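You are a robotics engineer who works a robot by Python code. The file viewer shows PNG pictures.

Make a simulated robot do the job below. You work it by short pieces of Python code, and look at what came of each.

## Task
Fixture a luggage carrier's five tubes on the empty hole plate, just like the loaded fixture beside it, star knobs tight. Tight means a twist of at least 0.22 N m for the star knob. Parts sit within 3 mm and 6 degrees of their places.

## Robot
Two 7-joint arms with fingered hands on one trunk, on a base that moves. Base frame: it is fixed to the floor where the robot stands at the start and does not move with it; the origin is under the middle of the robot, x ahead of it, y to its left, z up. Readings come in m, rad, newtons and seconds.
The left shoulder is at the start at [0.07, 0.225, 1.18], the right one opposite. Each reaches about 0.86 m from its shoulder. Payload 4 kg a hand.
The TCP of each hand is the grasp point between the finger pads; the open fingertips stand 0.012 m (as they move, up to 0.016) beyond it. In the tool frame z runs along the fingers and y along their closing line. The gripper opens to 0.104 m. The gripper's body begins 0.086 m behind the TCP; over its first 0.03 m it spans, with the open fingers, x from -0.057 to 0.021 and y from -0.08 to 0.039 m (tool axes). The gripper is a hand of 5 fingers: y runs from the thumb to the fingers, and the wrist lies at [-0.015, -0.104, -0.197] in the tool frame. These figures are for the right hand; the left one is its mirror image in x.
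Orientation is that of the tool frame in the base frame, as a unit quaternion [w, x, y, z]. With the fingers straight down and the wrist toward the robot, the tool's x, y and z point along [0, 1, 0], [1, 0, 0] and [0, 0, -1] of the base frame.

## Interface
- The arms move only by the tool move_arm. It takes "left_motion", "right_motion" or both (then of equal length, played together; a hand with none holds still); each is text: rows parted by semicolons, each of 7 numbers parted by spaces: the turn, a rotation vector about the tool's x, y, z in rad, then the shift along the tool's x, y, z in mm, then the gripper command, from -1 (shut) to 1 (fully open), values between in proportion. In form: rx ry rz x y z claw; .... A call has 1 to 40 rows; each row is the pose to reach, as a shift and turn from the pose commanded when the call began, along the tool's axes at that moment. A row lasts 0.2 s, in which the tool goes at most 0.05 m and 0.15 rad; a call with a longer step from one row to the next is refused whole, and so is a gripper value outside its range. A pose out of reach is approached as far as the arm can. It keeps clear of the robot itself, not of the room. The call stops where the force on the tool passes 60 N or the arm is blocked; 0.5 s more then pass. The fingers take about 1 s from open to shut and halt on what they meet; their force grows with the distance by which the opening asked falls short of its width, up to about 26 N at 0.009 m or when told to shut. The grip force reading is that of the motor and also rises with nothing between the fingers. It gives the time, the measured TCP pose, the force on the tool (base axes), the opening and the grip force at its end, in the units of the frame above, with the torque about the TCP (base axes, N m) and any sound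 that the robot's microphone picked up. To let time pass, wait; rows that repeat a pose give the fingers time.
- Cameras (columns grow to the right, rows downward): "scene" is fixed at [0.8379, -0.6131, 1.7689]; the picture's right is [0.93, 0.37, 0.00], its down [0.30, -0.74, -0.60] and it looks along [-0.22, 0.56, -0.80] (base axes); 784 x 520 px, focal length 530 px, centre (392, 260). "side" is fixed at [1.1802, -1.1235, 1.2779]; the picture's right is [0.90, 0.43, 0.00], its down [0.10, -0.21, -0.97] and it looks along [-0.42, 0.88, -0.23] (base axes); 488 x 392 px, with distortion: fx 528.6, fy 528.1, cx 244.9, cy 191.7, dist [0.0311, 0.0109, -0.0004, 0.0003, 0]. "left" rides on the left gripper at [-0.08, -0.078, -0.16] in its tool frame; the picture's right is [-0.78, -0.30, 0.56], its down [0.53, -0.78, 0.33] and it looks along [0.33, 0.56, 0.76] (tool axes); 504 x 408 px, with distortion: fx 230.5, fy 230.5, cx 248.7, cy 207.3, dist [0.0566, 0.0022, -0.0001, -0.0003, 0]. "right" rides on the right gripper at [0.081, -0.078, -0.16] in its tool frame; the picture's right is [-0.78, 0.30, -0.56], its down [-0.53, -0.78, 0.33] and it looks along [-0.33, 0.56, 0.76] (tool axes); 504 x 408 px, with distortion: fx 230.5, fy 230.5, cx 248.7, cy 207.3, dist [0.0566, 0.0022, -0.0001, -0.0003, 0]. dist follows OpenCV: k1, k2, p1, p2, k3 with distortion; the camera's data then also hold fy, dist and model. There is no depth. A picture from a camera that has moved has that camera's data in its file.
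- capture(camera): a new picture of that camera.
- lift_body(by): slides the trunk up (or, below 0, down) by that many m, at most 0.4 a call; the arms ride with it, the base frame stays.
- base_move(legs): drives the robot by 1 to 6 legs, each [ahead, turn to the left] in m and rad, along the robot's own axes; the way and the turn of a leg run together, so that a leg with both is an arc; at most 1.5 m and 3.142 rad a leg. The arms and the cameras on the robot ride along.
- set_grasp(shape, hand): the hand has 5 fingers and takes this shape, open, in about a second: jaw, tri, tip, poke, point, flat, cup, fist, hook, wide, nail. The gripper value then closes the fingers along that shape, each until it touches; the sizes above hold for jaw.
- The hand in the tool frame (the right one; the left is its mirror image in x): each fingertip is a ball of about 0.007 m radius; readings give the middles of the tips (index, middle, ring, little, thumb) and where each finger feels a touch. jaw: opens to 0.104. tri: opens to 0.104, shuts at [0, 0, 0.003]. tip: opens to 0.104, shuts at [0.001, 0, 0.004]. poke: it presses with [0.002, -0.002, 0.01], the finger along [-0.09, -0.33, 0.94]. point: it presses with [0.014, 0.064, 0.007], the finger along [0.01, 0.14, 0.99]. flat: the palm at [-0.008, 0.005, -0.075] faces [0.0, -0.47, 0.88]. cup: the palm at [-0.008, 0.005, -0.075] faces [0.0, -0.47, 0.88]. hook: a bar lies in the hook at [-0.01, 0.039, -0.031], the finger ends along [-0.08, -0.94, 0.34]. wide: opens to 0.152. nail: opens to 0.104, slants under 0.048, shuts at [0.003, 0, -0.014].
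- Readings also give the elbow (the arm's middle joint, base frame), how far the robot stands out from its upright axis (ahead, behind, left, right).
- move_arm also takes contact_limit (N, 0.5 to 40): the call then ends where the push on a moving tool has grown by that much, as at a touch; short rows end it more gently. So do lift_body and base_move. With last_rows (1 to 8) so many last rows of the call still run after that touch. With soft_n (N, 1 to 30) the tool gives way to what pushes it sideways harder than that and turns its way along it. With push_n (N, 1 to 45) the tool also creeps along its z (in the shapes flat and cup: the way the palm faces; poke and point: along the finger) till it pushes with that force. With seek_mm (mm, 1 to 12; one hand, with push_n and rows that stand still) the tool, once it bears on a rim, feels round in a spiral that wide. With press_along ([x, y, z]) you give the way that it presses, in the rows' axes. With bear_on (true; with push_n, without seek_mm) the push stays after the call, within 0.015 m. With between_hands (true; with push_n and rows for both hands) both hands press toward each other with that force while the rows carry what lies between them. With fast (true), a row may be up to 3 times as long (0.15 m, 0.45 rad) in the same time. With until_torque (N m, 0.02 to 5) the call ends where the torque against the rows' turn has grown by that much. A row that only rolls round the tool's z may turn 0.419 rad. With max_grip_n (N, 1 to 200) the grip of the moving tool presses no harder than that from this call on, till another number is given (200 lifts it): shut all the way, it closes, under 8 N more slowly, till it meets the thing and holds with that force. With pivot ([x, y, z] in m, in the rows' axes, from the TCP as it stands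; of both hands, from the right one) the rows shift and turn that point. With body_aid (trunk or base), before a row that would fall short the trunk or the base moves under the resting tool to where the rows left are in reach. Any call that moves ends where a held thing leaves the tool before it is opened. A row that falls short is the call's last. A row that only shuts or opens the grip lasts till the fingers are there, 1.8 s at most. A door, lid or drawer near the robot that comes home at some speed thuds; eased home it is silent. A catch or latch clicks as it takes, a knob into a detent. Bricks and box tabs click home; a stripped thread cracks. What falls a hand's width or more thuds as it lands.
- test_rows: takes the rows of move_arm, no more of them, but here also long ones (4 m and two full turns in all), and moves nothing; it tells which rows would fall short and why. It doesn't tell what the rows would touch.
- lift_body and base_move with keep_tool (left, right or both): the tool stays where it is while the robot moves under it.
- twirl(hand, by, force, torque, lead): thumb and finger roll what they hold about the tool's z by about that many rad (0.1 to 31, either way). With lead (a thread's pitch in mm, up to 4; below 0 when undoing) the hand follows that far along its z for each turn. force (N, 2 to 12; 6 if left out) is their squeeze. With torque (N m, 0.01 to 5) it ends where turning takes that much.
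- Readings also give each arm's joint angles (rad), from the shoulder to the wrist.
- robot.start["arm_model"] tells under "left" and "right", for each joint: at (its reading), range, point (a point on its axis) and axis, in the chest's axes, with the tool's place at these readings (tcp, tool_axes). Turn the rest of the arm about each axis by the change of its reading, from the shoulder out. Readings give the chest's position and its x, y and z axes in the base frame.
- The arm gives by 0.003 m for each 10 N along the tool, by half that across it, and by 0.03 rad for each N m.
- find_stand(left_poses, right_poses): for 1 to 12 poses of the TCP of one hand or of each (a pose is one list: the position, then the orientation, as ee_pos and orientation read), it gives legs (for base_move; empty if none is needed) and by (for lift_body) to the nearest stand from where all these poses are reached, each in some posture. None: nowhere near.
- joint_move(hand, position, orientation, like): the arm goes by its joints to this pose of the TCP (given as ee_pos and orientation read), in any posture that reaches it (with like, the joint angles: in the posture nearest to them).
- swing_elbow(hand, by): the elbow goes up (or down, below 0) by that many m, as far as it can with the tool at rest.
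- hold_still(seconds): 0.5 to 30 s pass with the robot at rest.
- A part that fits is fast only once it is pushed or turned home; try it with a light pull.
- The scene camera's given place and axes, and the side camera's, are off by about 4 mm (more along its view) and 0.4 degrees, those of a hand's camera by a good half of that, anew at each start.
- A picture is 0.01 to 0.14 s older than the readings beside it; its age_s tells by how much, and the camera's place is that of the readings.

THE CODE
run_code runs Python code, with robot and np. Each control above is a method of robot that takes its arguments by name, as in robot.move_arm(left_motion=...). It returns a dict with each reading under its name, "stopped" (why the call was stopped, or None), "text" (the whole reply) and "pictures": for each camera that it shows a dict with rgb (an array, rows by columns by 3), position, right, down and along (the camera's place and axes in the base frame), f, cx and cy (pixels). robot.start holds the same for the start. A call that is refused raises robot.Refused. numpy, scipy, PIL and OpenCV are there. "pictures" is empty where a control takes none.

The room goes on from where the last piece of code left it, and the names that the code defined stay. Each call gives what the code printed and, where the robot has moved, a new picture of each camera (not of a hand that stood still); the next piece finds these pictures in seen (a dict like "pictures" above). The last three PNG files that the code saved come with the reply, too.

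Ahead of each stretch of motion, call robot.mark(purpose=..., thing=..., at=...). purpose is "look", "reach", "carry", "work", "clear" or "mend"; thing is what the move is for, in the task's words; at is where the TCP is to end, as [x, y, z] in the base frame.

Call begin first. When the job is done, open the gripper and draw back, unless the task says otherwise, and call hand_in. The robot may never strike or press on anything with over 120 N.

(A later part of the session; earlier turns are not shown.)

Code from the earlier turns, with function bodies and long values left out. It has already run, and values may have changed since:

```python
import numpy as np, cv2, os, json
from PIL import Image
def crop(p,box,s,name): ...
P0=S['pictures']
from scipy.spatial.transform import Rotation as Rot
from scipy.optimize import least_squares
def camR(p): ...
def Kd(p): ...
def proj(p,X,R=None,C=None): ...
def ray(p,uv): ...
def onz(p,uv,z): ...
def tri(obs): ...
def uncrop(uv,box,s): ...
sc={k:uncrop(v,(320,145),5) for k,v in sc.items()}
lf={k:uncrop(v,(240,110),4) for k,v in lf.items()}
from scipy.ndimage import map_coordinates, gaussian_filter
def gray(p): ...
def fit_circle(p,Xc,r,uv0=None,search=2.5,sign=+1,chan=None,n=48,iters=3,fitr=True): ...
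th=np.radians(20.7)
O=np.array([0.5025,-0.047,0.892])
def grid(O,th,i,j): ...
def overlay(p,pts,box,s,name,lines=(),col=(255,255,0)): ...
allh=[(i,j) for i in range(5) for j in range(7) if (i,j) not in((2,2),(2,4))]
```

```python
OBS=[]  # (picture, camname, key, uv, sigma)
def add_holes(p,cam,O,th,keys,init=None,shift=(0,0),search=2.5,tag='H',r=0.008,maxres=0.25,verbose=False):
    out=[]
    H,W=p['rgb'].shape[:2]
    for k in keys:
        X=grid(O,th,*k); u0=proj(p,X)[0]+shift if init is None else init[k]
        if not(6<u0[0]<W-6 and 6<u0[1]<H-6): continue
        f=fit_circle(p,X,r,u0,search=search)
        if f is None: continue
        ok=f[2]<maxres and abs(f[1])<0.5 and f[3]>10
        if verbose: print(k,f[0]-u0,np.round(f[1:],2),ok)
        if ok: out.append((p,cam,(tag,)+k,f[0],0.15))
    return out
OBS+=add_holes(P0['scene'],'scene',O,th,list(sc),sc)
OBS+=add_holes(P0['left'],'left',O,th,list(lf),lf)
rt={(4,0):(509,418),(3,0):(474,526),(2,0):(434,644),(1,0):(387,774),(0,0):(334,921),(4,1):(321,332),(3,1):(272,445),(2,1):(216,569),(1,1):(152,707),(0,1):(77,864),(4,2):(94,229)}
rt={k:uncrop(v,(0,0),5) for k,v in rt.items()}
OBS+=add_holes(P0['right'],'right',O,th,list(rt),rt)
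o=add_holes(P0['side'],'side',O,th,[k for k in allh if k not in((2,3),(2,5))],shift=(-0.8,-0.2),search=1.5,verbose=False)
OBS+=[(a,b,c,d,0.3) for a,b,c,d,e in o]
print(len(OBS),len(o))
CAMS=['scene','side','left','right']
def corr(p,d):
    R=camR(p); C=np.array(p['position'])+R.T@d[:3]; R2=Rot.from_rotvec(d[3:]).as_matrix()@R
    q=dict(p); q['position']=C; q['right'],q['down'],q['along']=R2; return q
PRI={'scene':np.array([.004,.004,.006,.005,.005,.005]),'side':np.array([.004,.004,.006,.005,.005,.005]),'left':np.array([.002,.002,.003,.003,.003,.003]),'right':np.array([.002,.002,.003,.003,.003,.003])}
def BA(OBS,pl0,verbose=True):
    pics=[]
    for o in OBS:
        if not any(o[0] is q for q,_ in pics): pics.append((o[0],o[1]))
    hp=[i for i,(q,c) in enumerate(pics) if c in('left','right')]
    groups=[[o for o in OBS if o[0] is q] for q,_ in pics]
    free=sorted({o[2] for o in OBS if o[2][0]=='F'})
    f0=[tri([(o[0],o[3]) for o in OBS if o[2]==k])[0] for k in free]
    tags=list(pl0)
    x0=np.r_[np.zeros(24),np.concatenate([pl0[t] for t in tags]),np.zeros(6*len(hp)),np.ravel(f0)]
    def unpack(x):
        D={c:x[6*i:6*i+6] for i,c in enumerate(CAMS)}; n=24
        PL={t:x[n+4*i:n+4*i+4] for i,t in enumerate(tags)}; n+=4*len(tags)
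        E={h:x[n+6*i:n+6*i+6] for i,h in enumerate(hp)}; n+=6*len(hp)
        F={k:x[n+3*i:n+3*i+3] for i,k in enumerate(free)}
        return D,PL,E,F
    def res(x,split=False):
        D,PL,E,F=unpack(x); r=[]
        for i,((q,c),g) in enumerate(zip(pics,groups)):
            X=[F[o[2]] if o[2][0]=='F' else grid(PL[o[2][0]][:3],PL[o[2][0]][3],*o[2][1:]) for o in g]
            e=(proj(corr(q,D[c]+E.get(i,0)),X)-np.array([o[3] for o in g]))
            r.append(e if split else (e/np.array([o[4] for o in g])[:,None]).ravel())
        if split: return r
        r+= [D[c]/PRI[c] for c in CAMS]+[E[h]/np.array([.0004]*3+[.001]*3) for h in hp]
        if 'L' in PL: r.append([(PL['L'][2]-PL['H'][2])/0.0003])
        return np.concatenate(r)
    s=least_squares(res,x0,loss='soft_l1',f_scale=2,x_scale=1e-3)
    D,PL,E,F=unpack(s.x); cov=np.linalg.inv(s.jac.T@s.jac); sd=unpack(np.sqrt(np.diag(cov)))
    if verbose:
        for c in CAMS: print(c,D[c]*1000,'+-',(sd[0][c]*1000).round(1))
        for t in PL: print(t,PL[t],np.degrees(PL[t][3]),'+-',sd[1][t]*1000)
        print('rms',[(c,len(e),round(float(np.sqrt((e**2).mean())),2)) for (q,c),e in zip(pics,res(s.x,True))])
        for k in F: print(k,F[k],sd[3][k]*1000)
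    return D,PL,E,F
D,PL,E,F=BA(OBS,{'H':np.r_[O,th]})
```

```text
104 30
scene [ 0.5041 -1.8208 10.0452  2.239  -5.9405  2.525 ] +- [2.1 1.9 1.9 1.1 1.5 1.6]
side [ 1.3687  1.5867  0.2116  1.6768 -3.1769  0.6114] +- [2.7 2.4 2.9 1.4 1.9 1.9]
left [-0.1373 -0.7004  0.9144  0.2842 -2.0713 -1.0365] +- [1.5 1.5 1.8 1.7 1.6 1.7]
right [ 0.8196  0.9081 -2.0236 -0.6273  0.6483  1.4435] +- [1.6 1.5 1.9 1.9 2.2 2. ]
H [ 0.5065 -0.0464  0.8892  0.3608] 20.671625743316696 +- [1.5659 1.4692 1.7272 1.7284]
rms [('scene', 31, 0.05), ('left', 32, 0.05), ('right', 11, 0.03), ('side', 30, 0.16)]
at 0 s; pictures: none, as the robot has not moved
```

```python
def setframe():
    global O,th,U,V,Z,RB
    O=PL['H'][:3].copy(); th=PL['H'][3]
    U=np.array([np.cos(th),np.sin(th),0]); V=np.array([-np.sin(th),np.cos(th),0]); Z=np.array([0,0,1.]); RB=np.c_[U,V,Z]
setframe()
def W(p): return O+np.asarray(p,float)@RB.T/1000   # plate mm -> base m
def Pm(X): return (np.asarray(X,float)-O)@RB*1000
C0={c:corr(P0[c],D[c]) for c in CAMS}
def T3(*obs):
    X,e=tri([(C0[c] if isinstance(c,str) else c,uv) for c,uv in obs]); return Pm(X).round(1),e
def OZ(c,uv,z): return Pm(onz(C0[c] if isinstance(c,str) else c,uv,O[2]+z/1000)).round(1)
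# loaded plate holes
lh={(0,0):(161,738),(0,1):(158,633),(0,2):(156,533),(0,3):(153,436),(2,0):(484,744),(4,0):(807,750),(4,1):(791,645),(4,2):(775,544),(4,3):(759,447),(4,4):(744,355),(4,5):(731,266),(4,6):(717,180)}
lh={k:uncrop(v,(400,50),8) for k,v in lh.items()}
for k in lh: print(k,OZ('scene',lh[k],0))
s1=lambda uv:uncrop(uv,(310,280),4); s2=lambda uv:uncrop(uv,(140,180),5); r1=lambda uv:uncrop(uv,(120,40),5); l1=lambda uv:uncrop(uv,(220,0),4)
print('pins top')
for a,b,c in [((371,129),(455,255),(274,488)),((370,244),(439,297),(422,547)),((369,367),(423,346),(554,597)),((368,500),(403,399),(670,641))]:
    print(T3(('scene',s1(a)),('side',s2(b)),('right',r1(c))))
print('tray hole',T3(('scene',s1((238,537))),('side',s2((259,495))),('right',r1((624,785)))))
print('knobs',T3(('scene',s1((544,386))),('side',s2((620,431))),('right',r1((501,489))),('left',l1((1018,62)))))
print('knobs',T3(('scene',s1((807,364))),('side',s2((915,429))),('right',r1((490,288))),('left',l1((706,94)))))
print('strap',T3(('scene',s1((858,630))),('side',s2((958,574))),('right',r1((667,385)))))
print('strap',T3(('scene',s1((346,720))),('side',s2((355,600)))))
s3=lambda uv:uncrop(uv,(320,145),5); l2=lambda uv:uncrop(uv,(240,110),4)
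print('stud top',T3(('scene',s3((359,338))),('side',s2((456,86))),('left',l2((556,336)))))
print('stud top',T3(('scene',s3((363,171))),('side',s2((476,41))),('left',l2((365,548)))))
print('tray corner',T3(('scene',s1((41,603))),('side',s2((32,520)))))
print('tray corner bottom',T3(('scene',s1((43,613))),('side',s2((32,561)))))
print('plate corner bottom',T3(('scene',s3((654,705))),('side',s2((679,311)))))
```

```text
(0, 0) [[165. 385.   0.]]
(0, 1) [[164.7 435.1   0. ]]
(0, 2) [[164.6 484.9   0. ]]
(0, 3) [[164.2 535.5   0. ]]
(2, 0) [[265.  384.9   0. ]]
(4, 0) [[364.9 384.7   0. ]]
(4, 1) [[365.1 434.6   0. ]]
(4, 2) [[365.  484.8   0. ]]
(4, 3) [[364.7 535.1   0. ]]
(4, 4) [[364.5 585.    0. ]]
(4, 5) [[364.8 635.3   0. ]]
(4, 6) [[364.6 686.    0. ]]
pins top
(array([ 124.9, -125.2,   29.5]), [array([-0.1, -0.1]), array([-0. ,  0.1]), array([ 0.1, -0.2])])
(array([ 124.8, -184. ,   28.9]), [array([-0.2, -0.4]), array([0. , 0.4]), array([ 0.3, -0.1])])
(array([ 125.2, -243.7,   28.5]), [array([ 0. , -0.3]), array([-0. ,  0.2]), array([0.1, 0. ])])
(array([ 125.2, -303.4,   28.6]), [array([-0. , -0.2]), array([0.1, 0.1]), array([0.1, 0.1])])
tray hole (array([  69.8, -305.3,  -11.6]), [array([-0.3, -0. ]), array([ 0.4, -0. ]), array([0.1, 0.1])])
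knobs (array([ 204.2, -233.5,   -9.3]), [array([-0. , -0.2]), array([-0.1,  0.2]), array([ 0.1, -0. ]), array([-0.2, -0.1])])
knobs (array([ 323.5, -220.6,   -9.3]), [array([ 0.1, -0. ]), array([-0.3,  0.3]), array([-0.1, -0.1]), array([-0.2, -0.3])])
strap (array([ 333.5, -336.5,  -19.8]), [array([ 0.1, -0.3]), array([0.1, 0. ]), array([0.1, 0.2])])
strap (array([ 117.4, -378.7,  -19.3]), [array([-0.2,  0. ]), array([ 0.2, -0. ])])
stud top (array([100.3, 100.7,  52. ]), [array([0. , 0.5]), array([-0.1, -0.3]), array([-0.4,  0.3])])
stud top (array([100.4, 200.4,  52.5]), [array([ 0.2, -0.2]), array([-0.1,  0.1]), array([ 0.1, -0.1])])
tray corner (array([ -11.4, -335.6,  -11.9]), [array([-0.2,  0. ]), array([ 0.2, -0. ])])
tray corner bottom (array([ -12.6, -333.9,  -29.2]), [array([-0.2,  0. ]), array([ 0.2, -0. ])])
plate corner bottom (array([223.5, -25.9, -27. ]), [array([-0.4,  0.1]), array([ 0.3, -0.1])])
at 0 s; pictures: none, as the robot has not moved
```

```python
def avgcap(cam,n=6):
    ps=[robot.capture(camera=cam)['pictures'][cam] for _ in range(n)]
    q=dict(ps[0]); q['rgb']=np.mean([p['rgb'].astype(float) for p in ps],0).round().astype(np.uint8)
    return q
A0={c:avgcap(c) for c in CAMS}
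for c in CAMS: print(c,A0[c]['position'],P0[c]['position'])
C0={c:corr(A0[c],D[c]) for c in CAMS}
def crop(p,box,s,name,gamma=1.0):
    im=p['rgb'] if isinstance(p,dict) else p
    x0,y0,x1,y1=box
    c=cv2.resize(im[y0:y1,x0:x1],None,fx=s,fy=s,interpolation=cv2.INTER_LANCZOS4)
    if gamma!=1: c=(255*(c/255.)**gamma).astype(np.uint8)
    Image.fromarray(c).save(name)
crop(A0['scene'],(320,300,420,390),12,'a.png')
crop(A0['side'],(148,222,248,292),12,'b.png')
crop(A0['right'],(140,125,220,220),12,'c.png')
```

```text
scene [ 0.8379 -0.6131  1.7689] [ 0.8379 -0.6131  1.7689]
side [ 1.1802 -1.1235  1.2779] [ 1.1802 -1.1235  1.2779]
left [0.4191 0.1255 1.2917] [0.4191 0.1255 1.2917]
right [ 0.3711 -0.1513  1.2759] [ 0.3711 -0.1513  1.2759]
at 0 s; pictures: a.png, b.png, c.png
```

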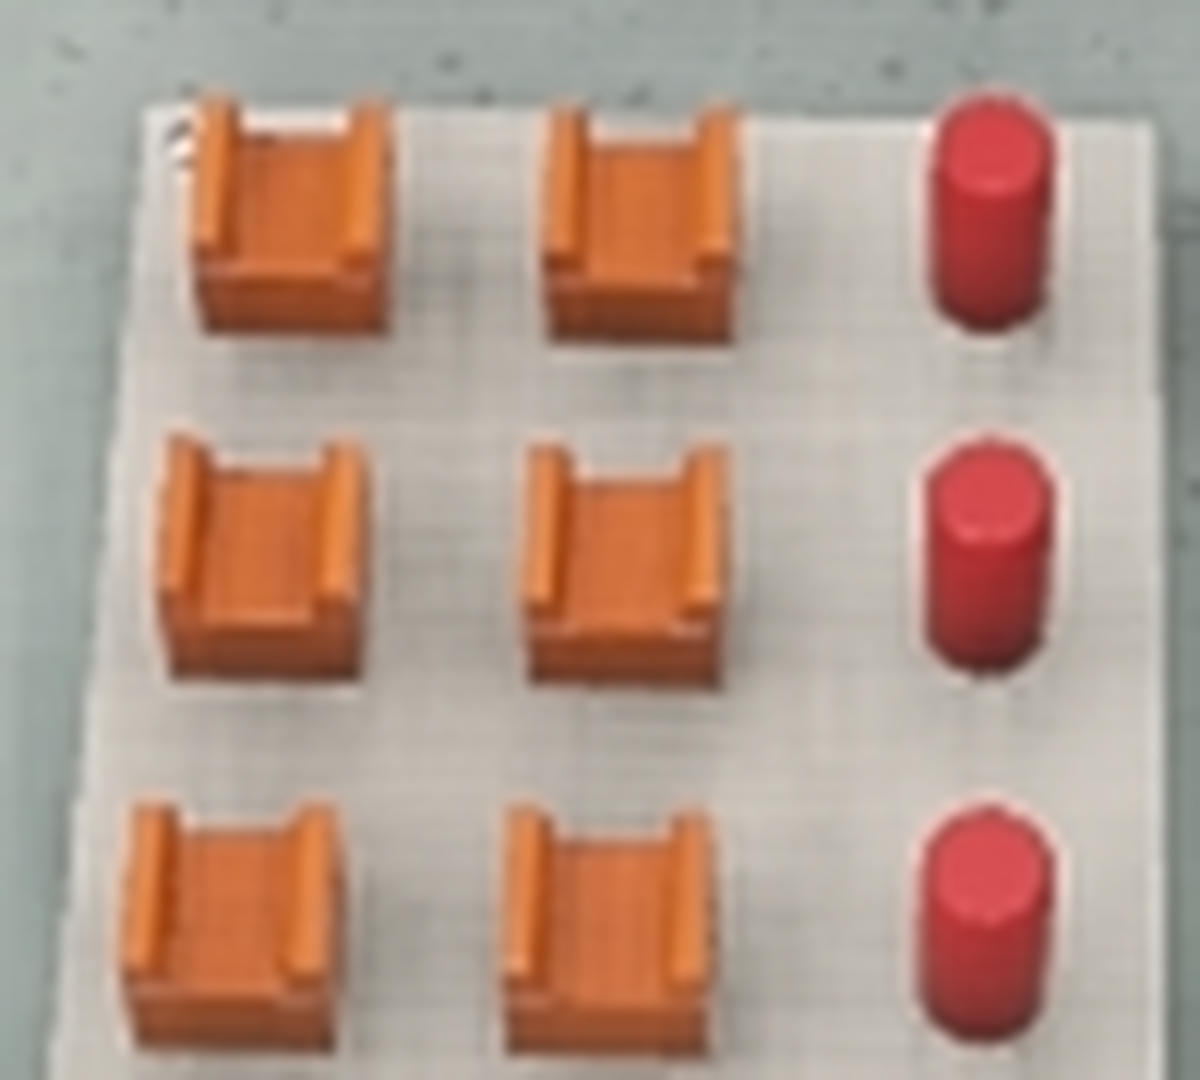

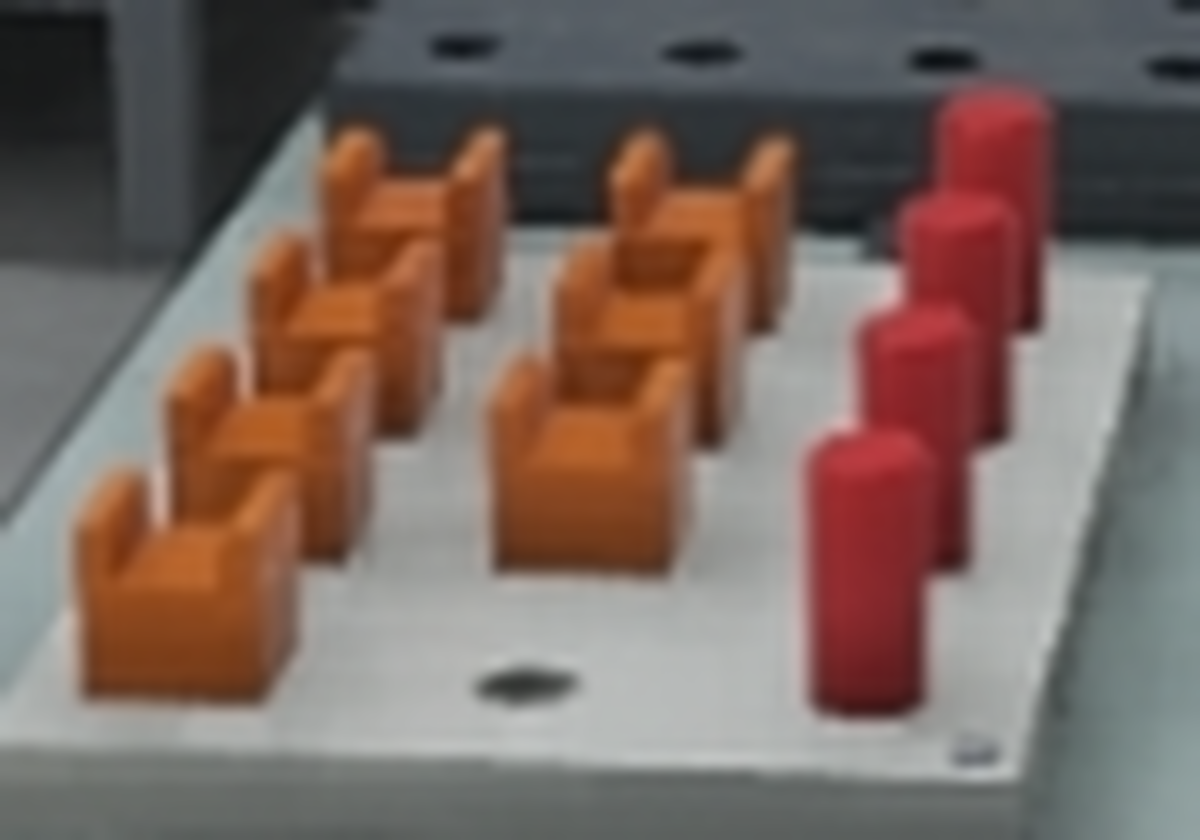

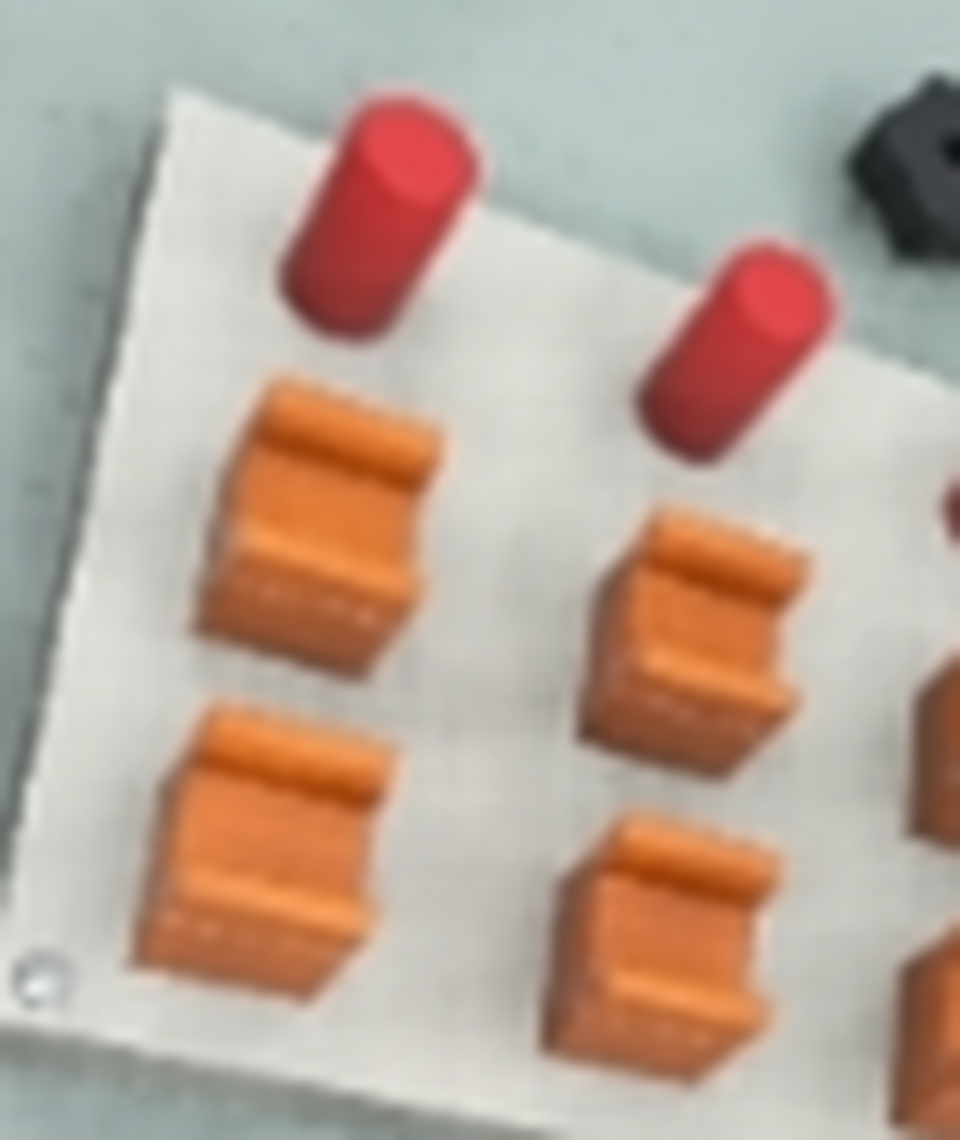

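```python
def circ(c,r,ax='z',n=32):
    a=np.linspace(0,2*np.pi,n+1); c=np.array(c,float)
    return c+r*{'z':np.c_[np.cos(a),np.sin(a),0*a],'v':np.c_[np.cos(a),0*a,np.sin(a)],'u':np.c_[0*a,np.cos(a),np.sin(a)]}[ax]
def rz(a): a=np.radians(a); return np.array([[np.cos(a),-np.sin(a),0],[np.sin(a),np.cos(a),0],[0,0,1]])
def saddle(c,ang=0,w=15,l=14,h=20,H=32,g=9):
    prof=np.array([(-w,0),(w,0),(w,H),(g,H),(g,h),(-g,h),(-g,H),(-w,H),(-w,0)],float)
    L=[np.c_[prof[:,0],np.full(9,s*l),prof[:,1]] for s in(-1,1)]
    L+=[np.array([[x,-l,z],[x,l,z]]) for x,z in prof[[0,1,2,3,6,7]]]
    return [q@rz(ang).T+np.array(c) for q in L]
def pin(c,r=9,h=40): c=np.array(c,float); return [circ(c,r),circ(c+[0,0,h],r)]
def tube(c,ang,L,r=8):
    Ls=[circ((0,s*L/2,0),r,'v') for s in(-1,1)]+[np.array([[x,-L/2,z],[x,L/2,z]]) for x,z in((r,0),(-r,0))]
    return [q@rz(ang).T+np.array(c) for q in Ls]
def strap(c,ang,L=140,w=26,t=10):
    a=np.linspace(-np.pi/2,np.pi/2,12); e=L/2-w/2
    o=np.r_[np.c_[e+w/2*np.cos(a),w/2*np.sin(a)],np.c_[-e-w/2*np.cos(a),-w/2*np.sin(a)]]; o=np.r_[o,o[:1]]
    Ls=[np.c_[o,np.full(len(o),z)] for z in(0,-t)]+[circ((0,0,0),5)]
    return [q@rz(ang).T+np.array(c) for q in Ls]
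def ov(p,Ls,box,s,name,pts=()):
    overlay(p,[proj(p,W(q))[0] for q in pts],box,s,name,[proj(p,W(q)) for q in Ls],col=(0,255,255))
tz=-11.7
M=sum([saddle((u,v,tz)) for u in(15,70) for v in(-125,-185,-245,-305) if (u,v)!=(70,-305)],[])+sum([pin((125,v,tz)) for v in(-125,-185,-245,-305)],[])
ov(C0['scene'],M,(316,300,426,435),8,'a.png'); ov(C0['side'],M,(148,222,248,292),12,'b.png'); ov(C0['right'],M,(140,125,265,235),9,'c.png')
```

```text
at 0 s; pictures: a.png, b.png, c.png
```

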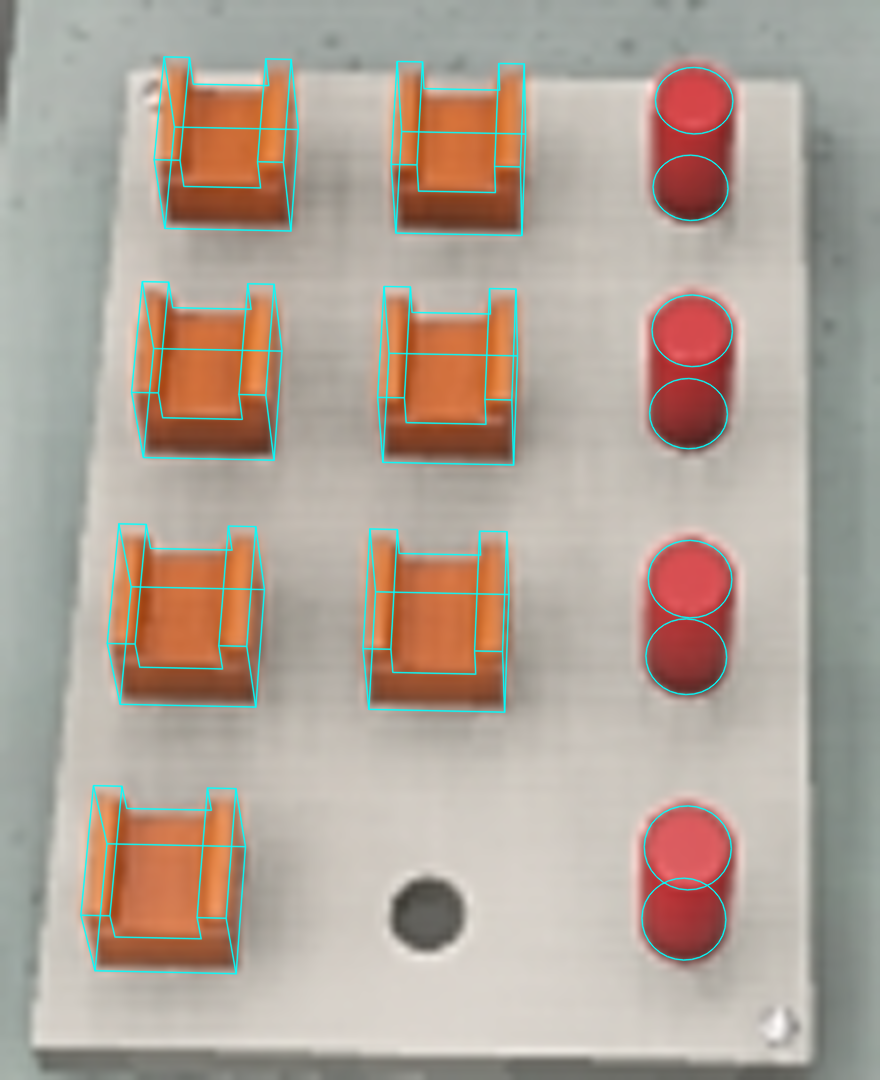

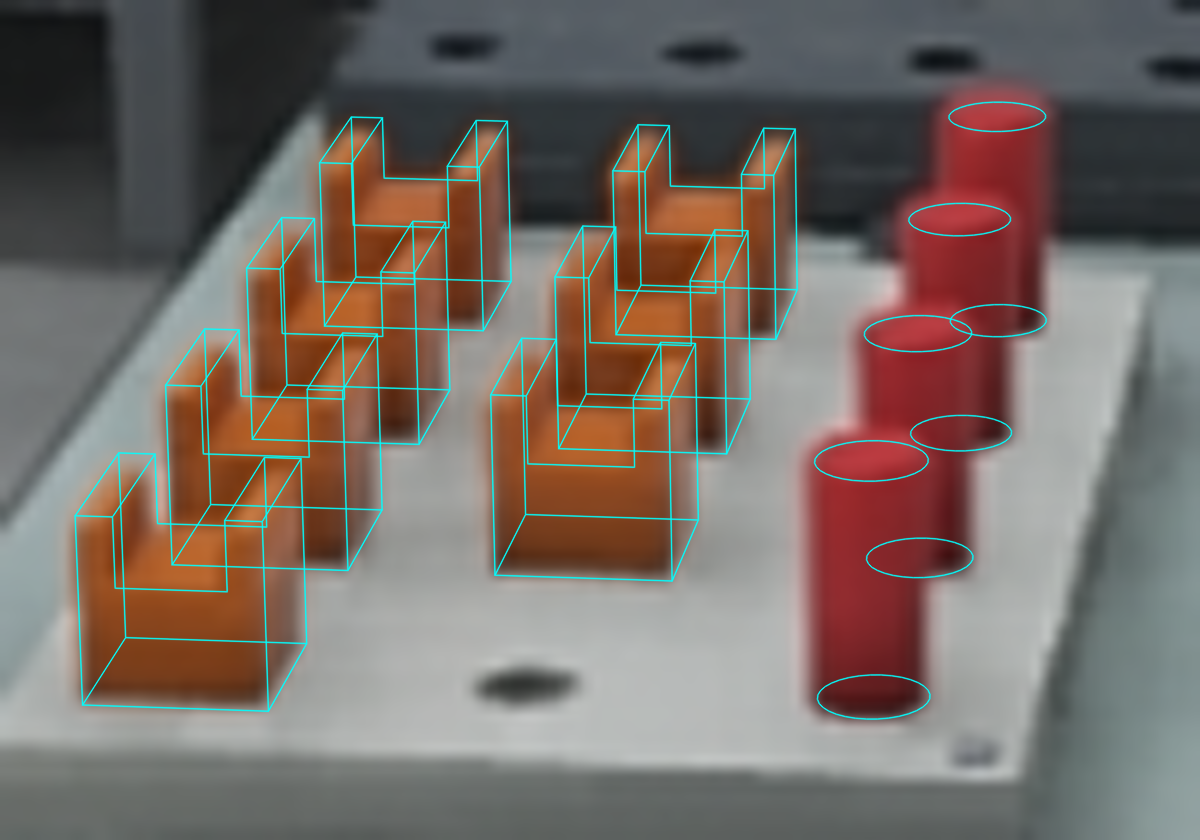

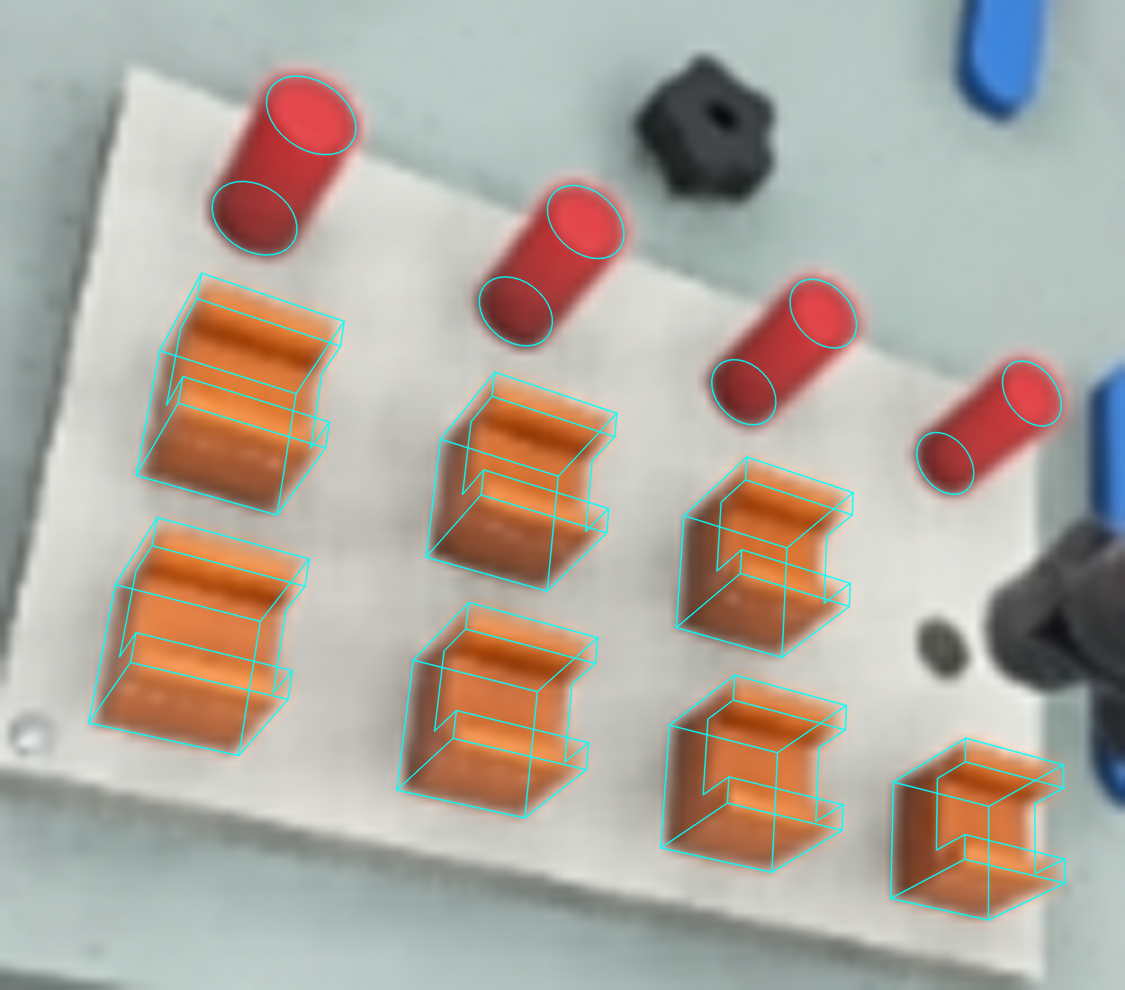

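```python
LO=np.array([164.8,385,0])
def layout(o):
    o=np.array(o,float)
    M=sum([saddle(o+(u,v,0),0,14.5,13) for u in(50,150) for v in(100,200)],[])+sum([saddle(o+(100,v,0),90,14.5,13) for v in(50,150,250)],[])
    M+=sum([pin(o+(u,v,0),9,42) for u in(50,150) for v in(0,300)],[])
    return M
def layout2(o):
    o=np.array(o,float)
    M=sum([tube(o+(u,150,28),0,280) for u in(50,150)],[])+sum([tube(o+(100,v,28),90,82) for v in(50,150,250)],[])
    M+=sum([strap(o+(100,v,46),0) for v in(100,200)],[])
    return M
ov(C0['scene'],layout(LO),(420,50,505,150),10,'a.png'); ov(C0['scene'],layout2(LO),(420,50,505,150),10,'b.png'); ov(C0['left'],layout(LO)+layout2(LO),(120,290,225,408),9,'c.png')
```

```text
at 0 s; pictures: a.png, b.png, c.png
```

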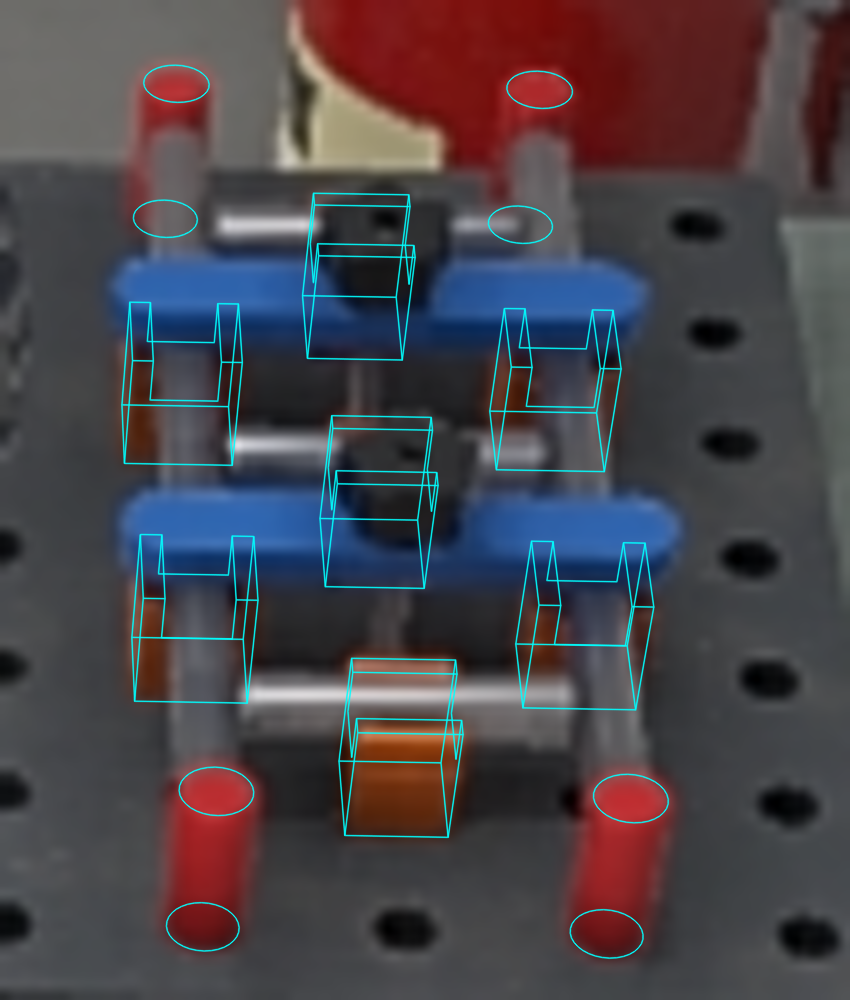

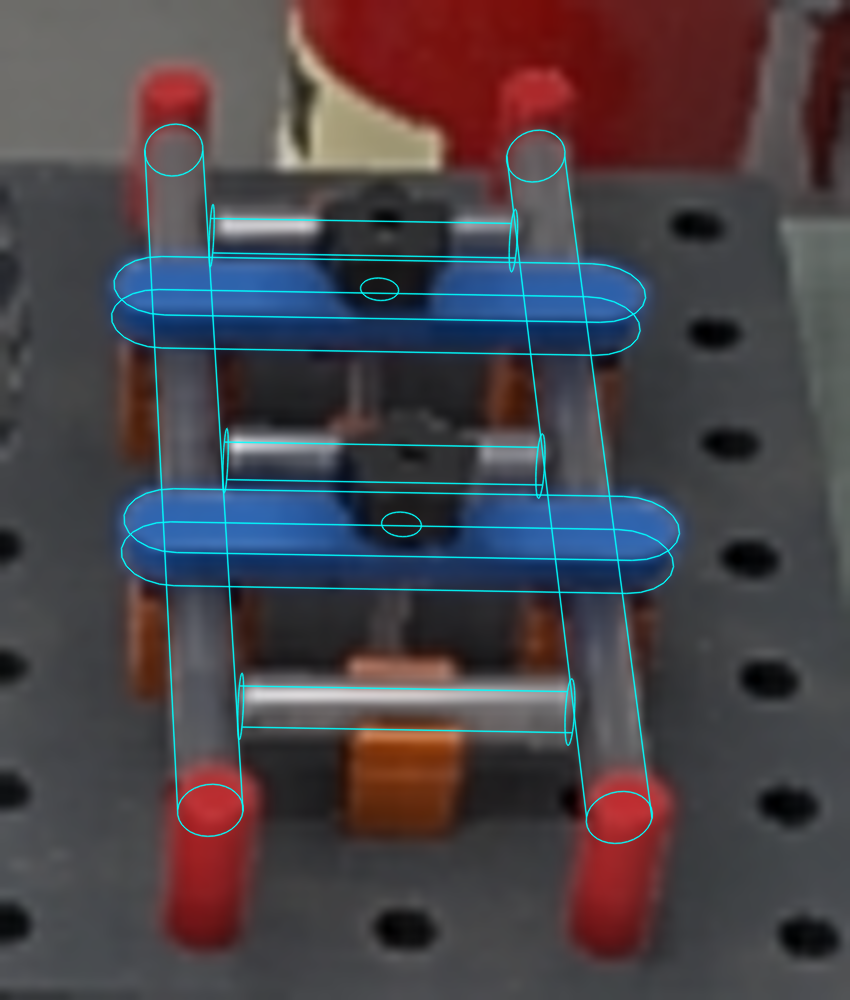

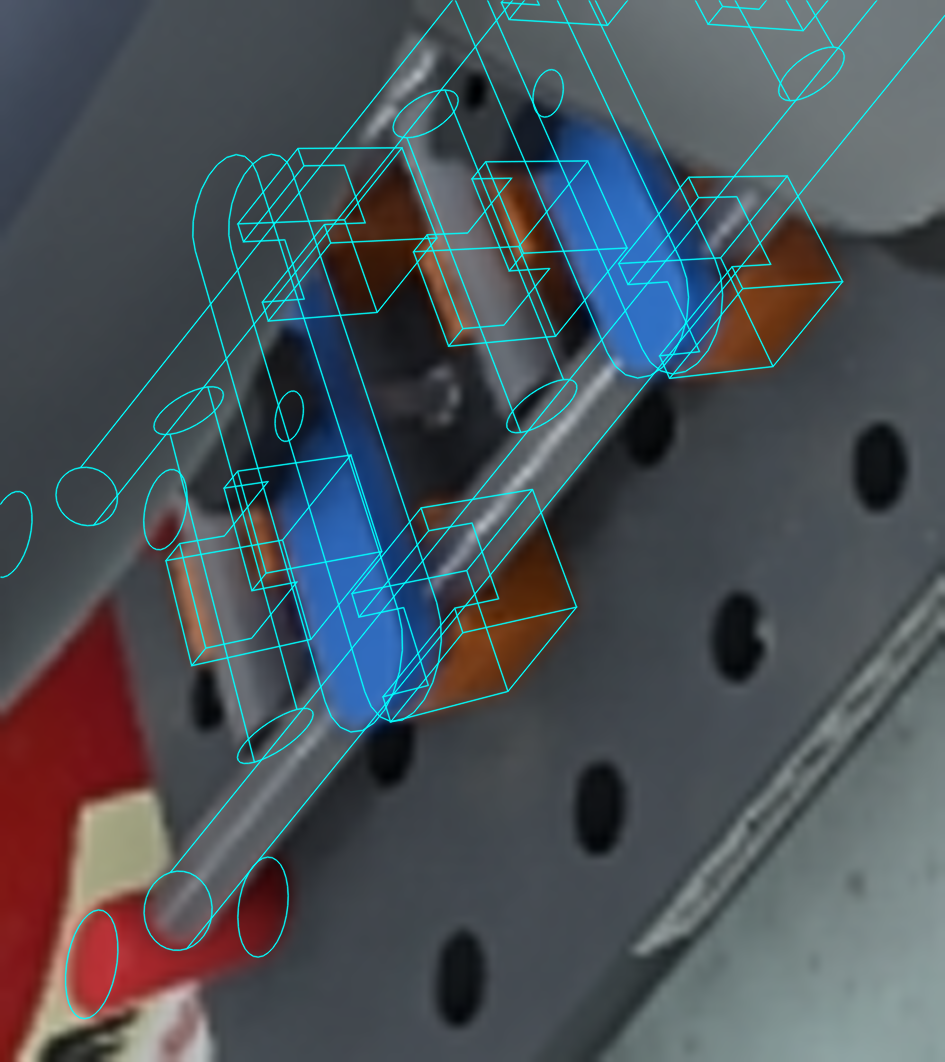

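```python
crop(C0['scene'],(420,50,505,150),10,'a.png',0.7); crop(C0['left'],(120,290,225,408),9,'b.png',0.7); crop(C0['side'],(265,155,325,200),18,'c.png',0.7)
```

```text
at 0 s; pictures: a.png, b.png, c.png
```

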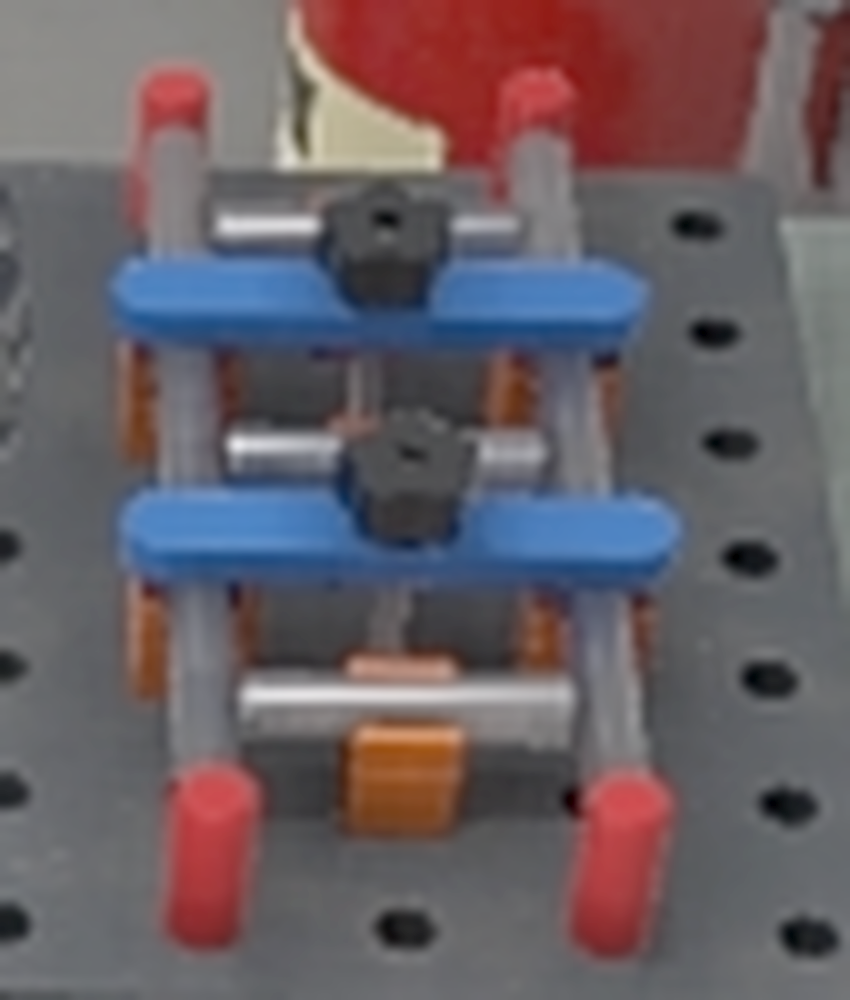

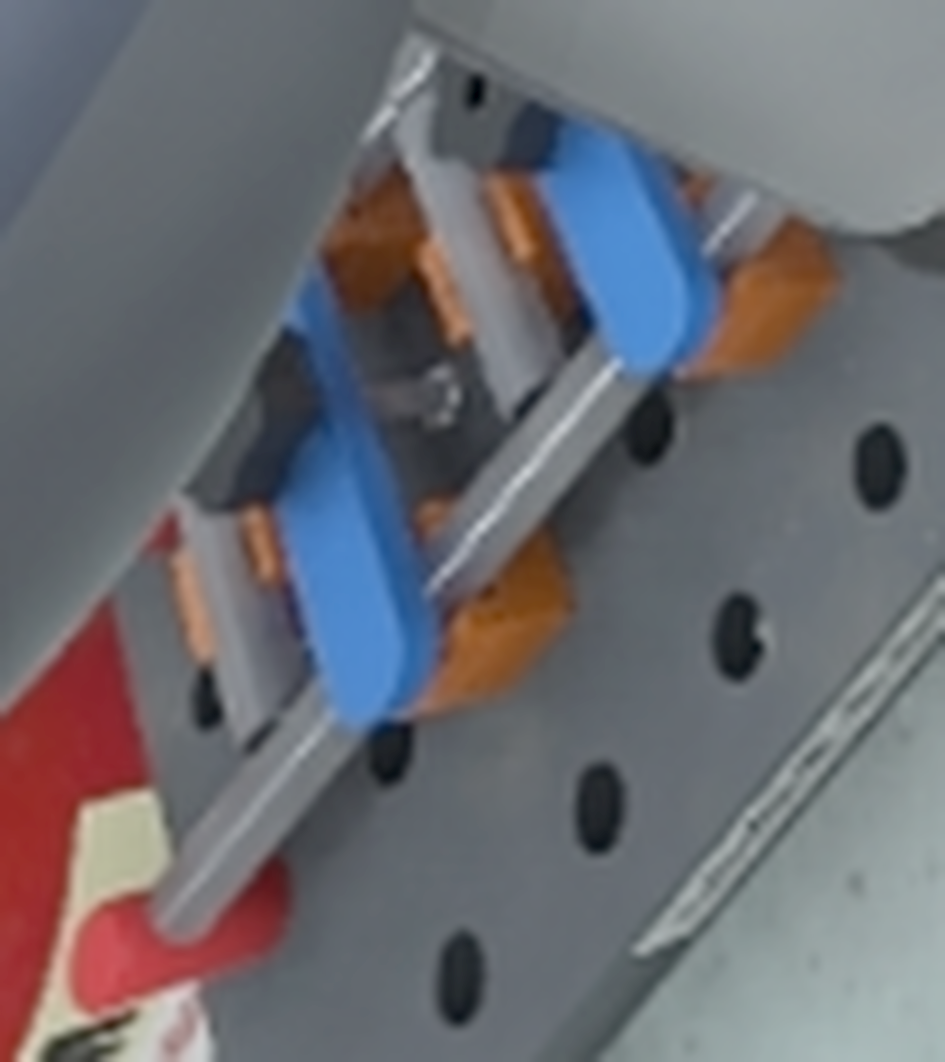

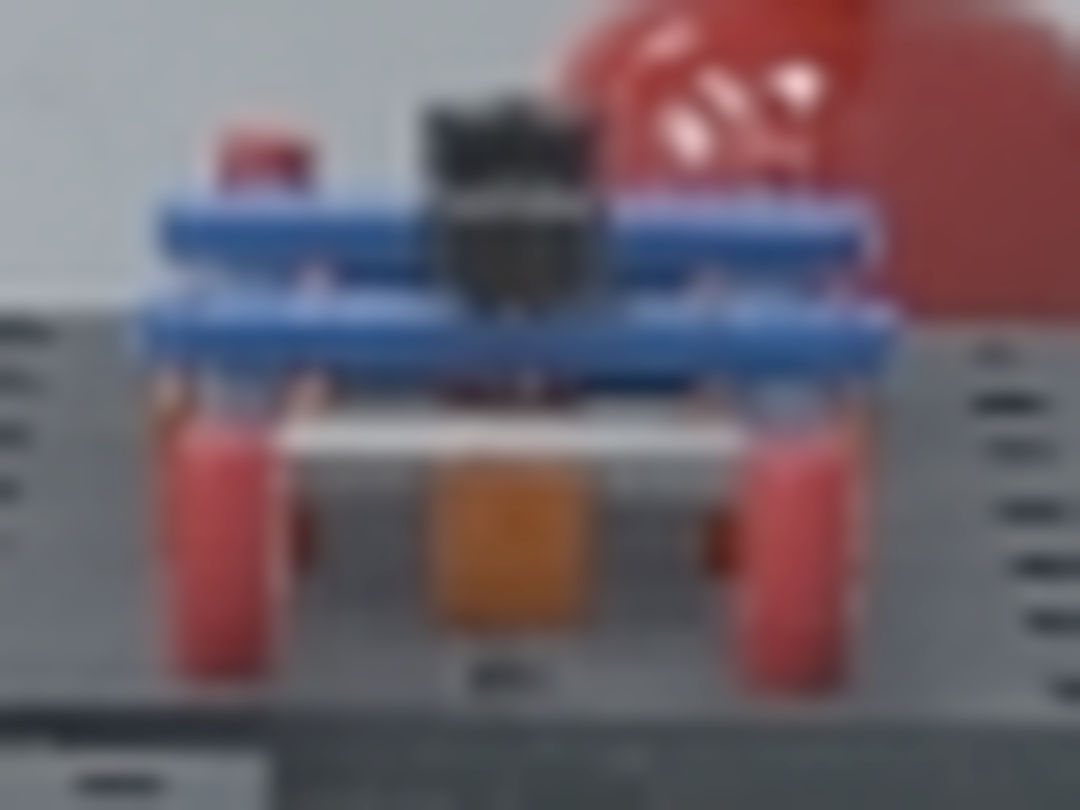

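```python
def rect(p,o,a,b,na,nb,s,name=None,gamma=1):
    """picture of the plane o+i*a+j*b (plate mm), s px a mm"""
    I,J=np.meshgrid(np.arange(int(na*s))/s,np.arange(int(nb*s))/s)
    X=np.array(o,float)+I[...,None]*np.array(a,float)+J[...,None]*np.array(b,float)
    uv=proj(p,W(X.reshape(-1,3))).reshape(I.shape+(2,)).astype(np.float32)
    im=cv2.remap(p['rgb'],uv[...,0],uv[...,1],cv2.INTER_CUBIC)
    if gamma!=1: im=(255*(im/255.)**gamma).astype(np.uint8)
    if name: Image.fromarray(im).save(name)
    return im
rect(C0['left'],(140,640,5),(0,-1,0),(0,0,-1),200,40,5,'a.png')
print('long tubes')
print(T3(('scene',s3((826,606))),('side',s2((827,253))),('right',uncrop((532,232),(0,0),5)),('left',l1((428,500)))))
print(T3(('scene',s3((943,609))),('side',s2((927,255))),('right',uncrop((559,148),(0,0),5)),('left',l1((362,474)))))
print(T3(('scene',s3((775,137))),('side',s2((819,112))),('left',l1((108,902)))))
print(T3(('scene',s3((876,140))),('side',s2((899,113))),('left',l1((64,857)))))
print('short')
print(T3(('scene',s1((605,182))),('side',s2((707,351))),('right',r1((291,328))),('left',l1((739,275)))))
print(T3(('scene',s1((705,184))),('side',s2((813,351))),('right',r1((304,250))),('left',l1((646,262)))))
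print(T3(('scene',s1((809,186))),('side',s2((926,353))),('right',r1((316,168))),('left',l1((558,249)))))
print(T3(('scene',s1((596,47))),('right',r1((89,236))),('left',l1((612,429)))))
print(T3(('scene',s1((690,48))),('right',r1((109,152))),('left',l1((527,404)))))
print(T3(('scene',s1((790,50))),('right',r1((128,68))),('left',l1((451,382)))))
crop(C0['scene'],(440,160,530,345),6,'b.png'); crop(C0['side'],(262,192,342,282),13,'c.png')
```

```text
long tubes
(array([295. ,  11. ,  -6.6]), [array([0. , 0.1]), array([ 0.2, -0.3]), array([-0.1,  0.3]), array([0.2, 0.1])])
(array([343.5,  11. ,  -6.5]), [array([ 0.1, -0. ]), array([ 0.1, -0.2]), array([-0.1,  0.5]), array([-0. , -0.1])])
(array([295. , 286.6,  -6.7]), [array([0.2, 0.5]), array([-0.6,  0.1]), array([-0.8, -0.2])])
(array([342.6, 287.2,  -6.9]), [array([-0. ,  0.2]), array([-0.5,  0.3]), array([-0.7, -0.3])])
short
(array([ 238.1, -130.6,   -7.9]), [array([0.3, 0.5]), array([ 0.1, -0.9]), array([0.2, 0.5]), array([-0.3,  0.9])])
(array([ 284.6, -130.8,   -7.3]), [array([-0.2,  0.5]), array([-0. , -0.4]), array([0.2, 0.2]), array([-0.6,  0.4])])
(array([ 334.1, -130.7,   -6.7]), [array([-0.1,  0.3]), array([ 0. , -0.4]), array([0.1, 0.6]), array([-0.6,  0.3])])
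(array([238. , -51.5,  -8.7]), [array([ 0.1, -0.1]), array([0. , 0.1]), array([ 0.1, -0. ])])
(array([285. , -51.4,  -8.1]), [array([ 0.2, -0.1]), array([ 0.1, -0.2]), array([0.4, 0.2])])
(array([334.5, -51.4,  -7.9]), [array([ 0.1, -0.2]), array([0.2, 0. ]), array([0.1, 0.2])])
at 0 s; pictures: a.png, b.png, c.png
```

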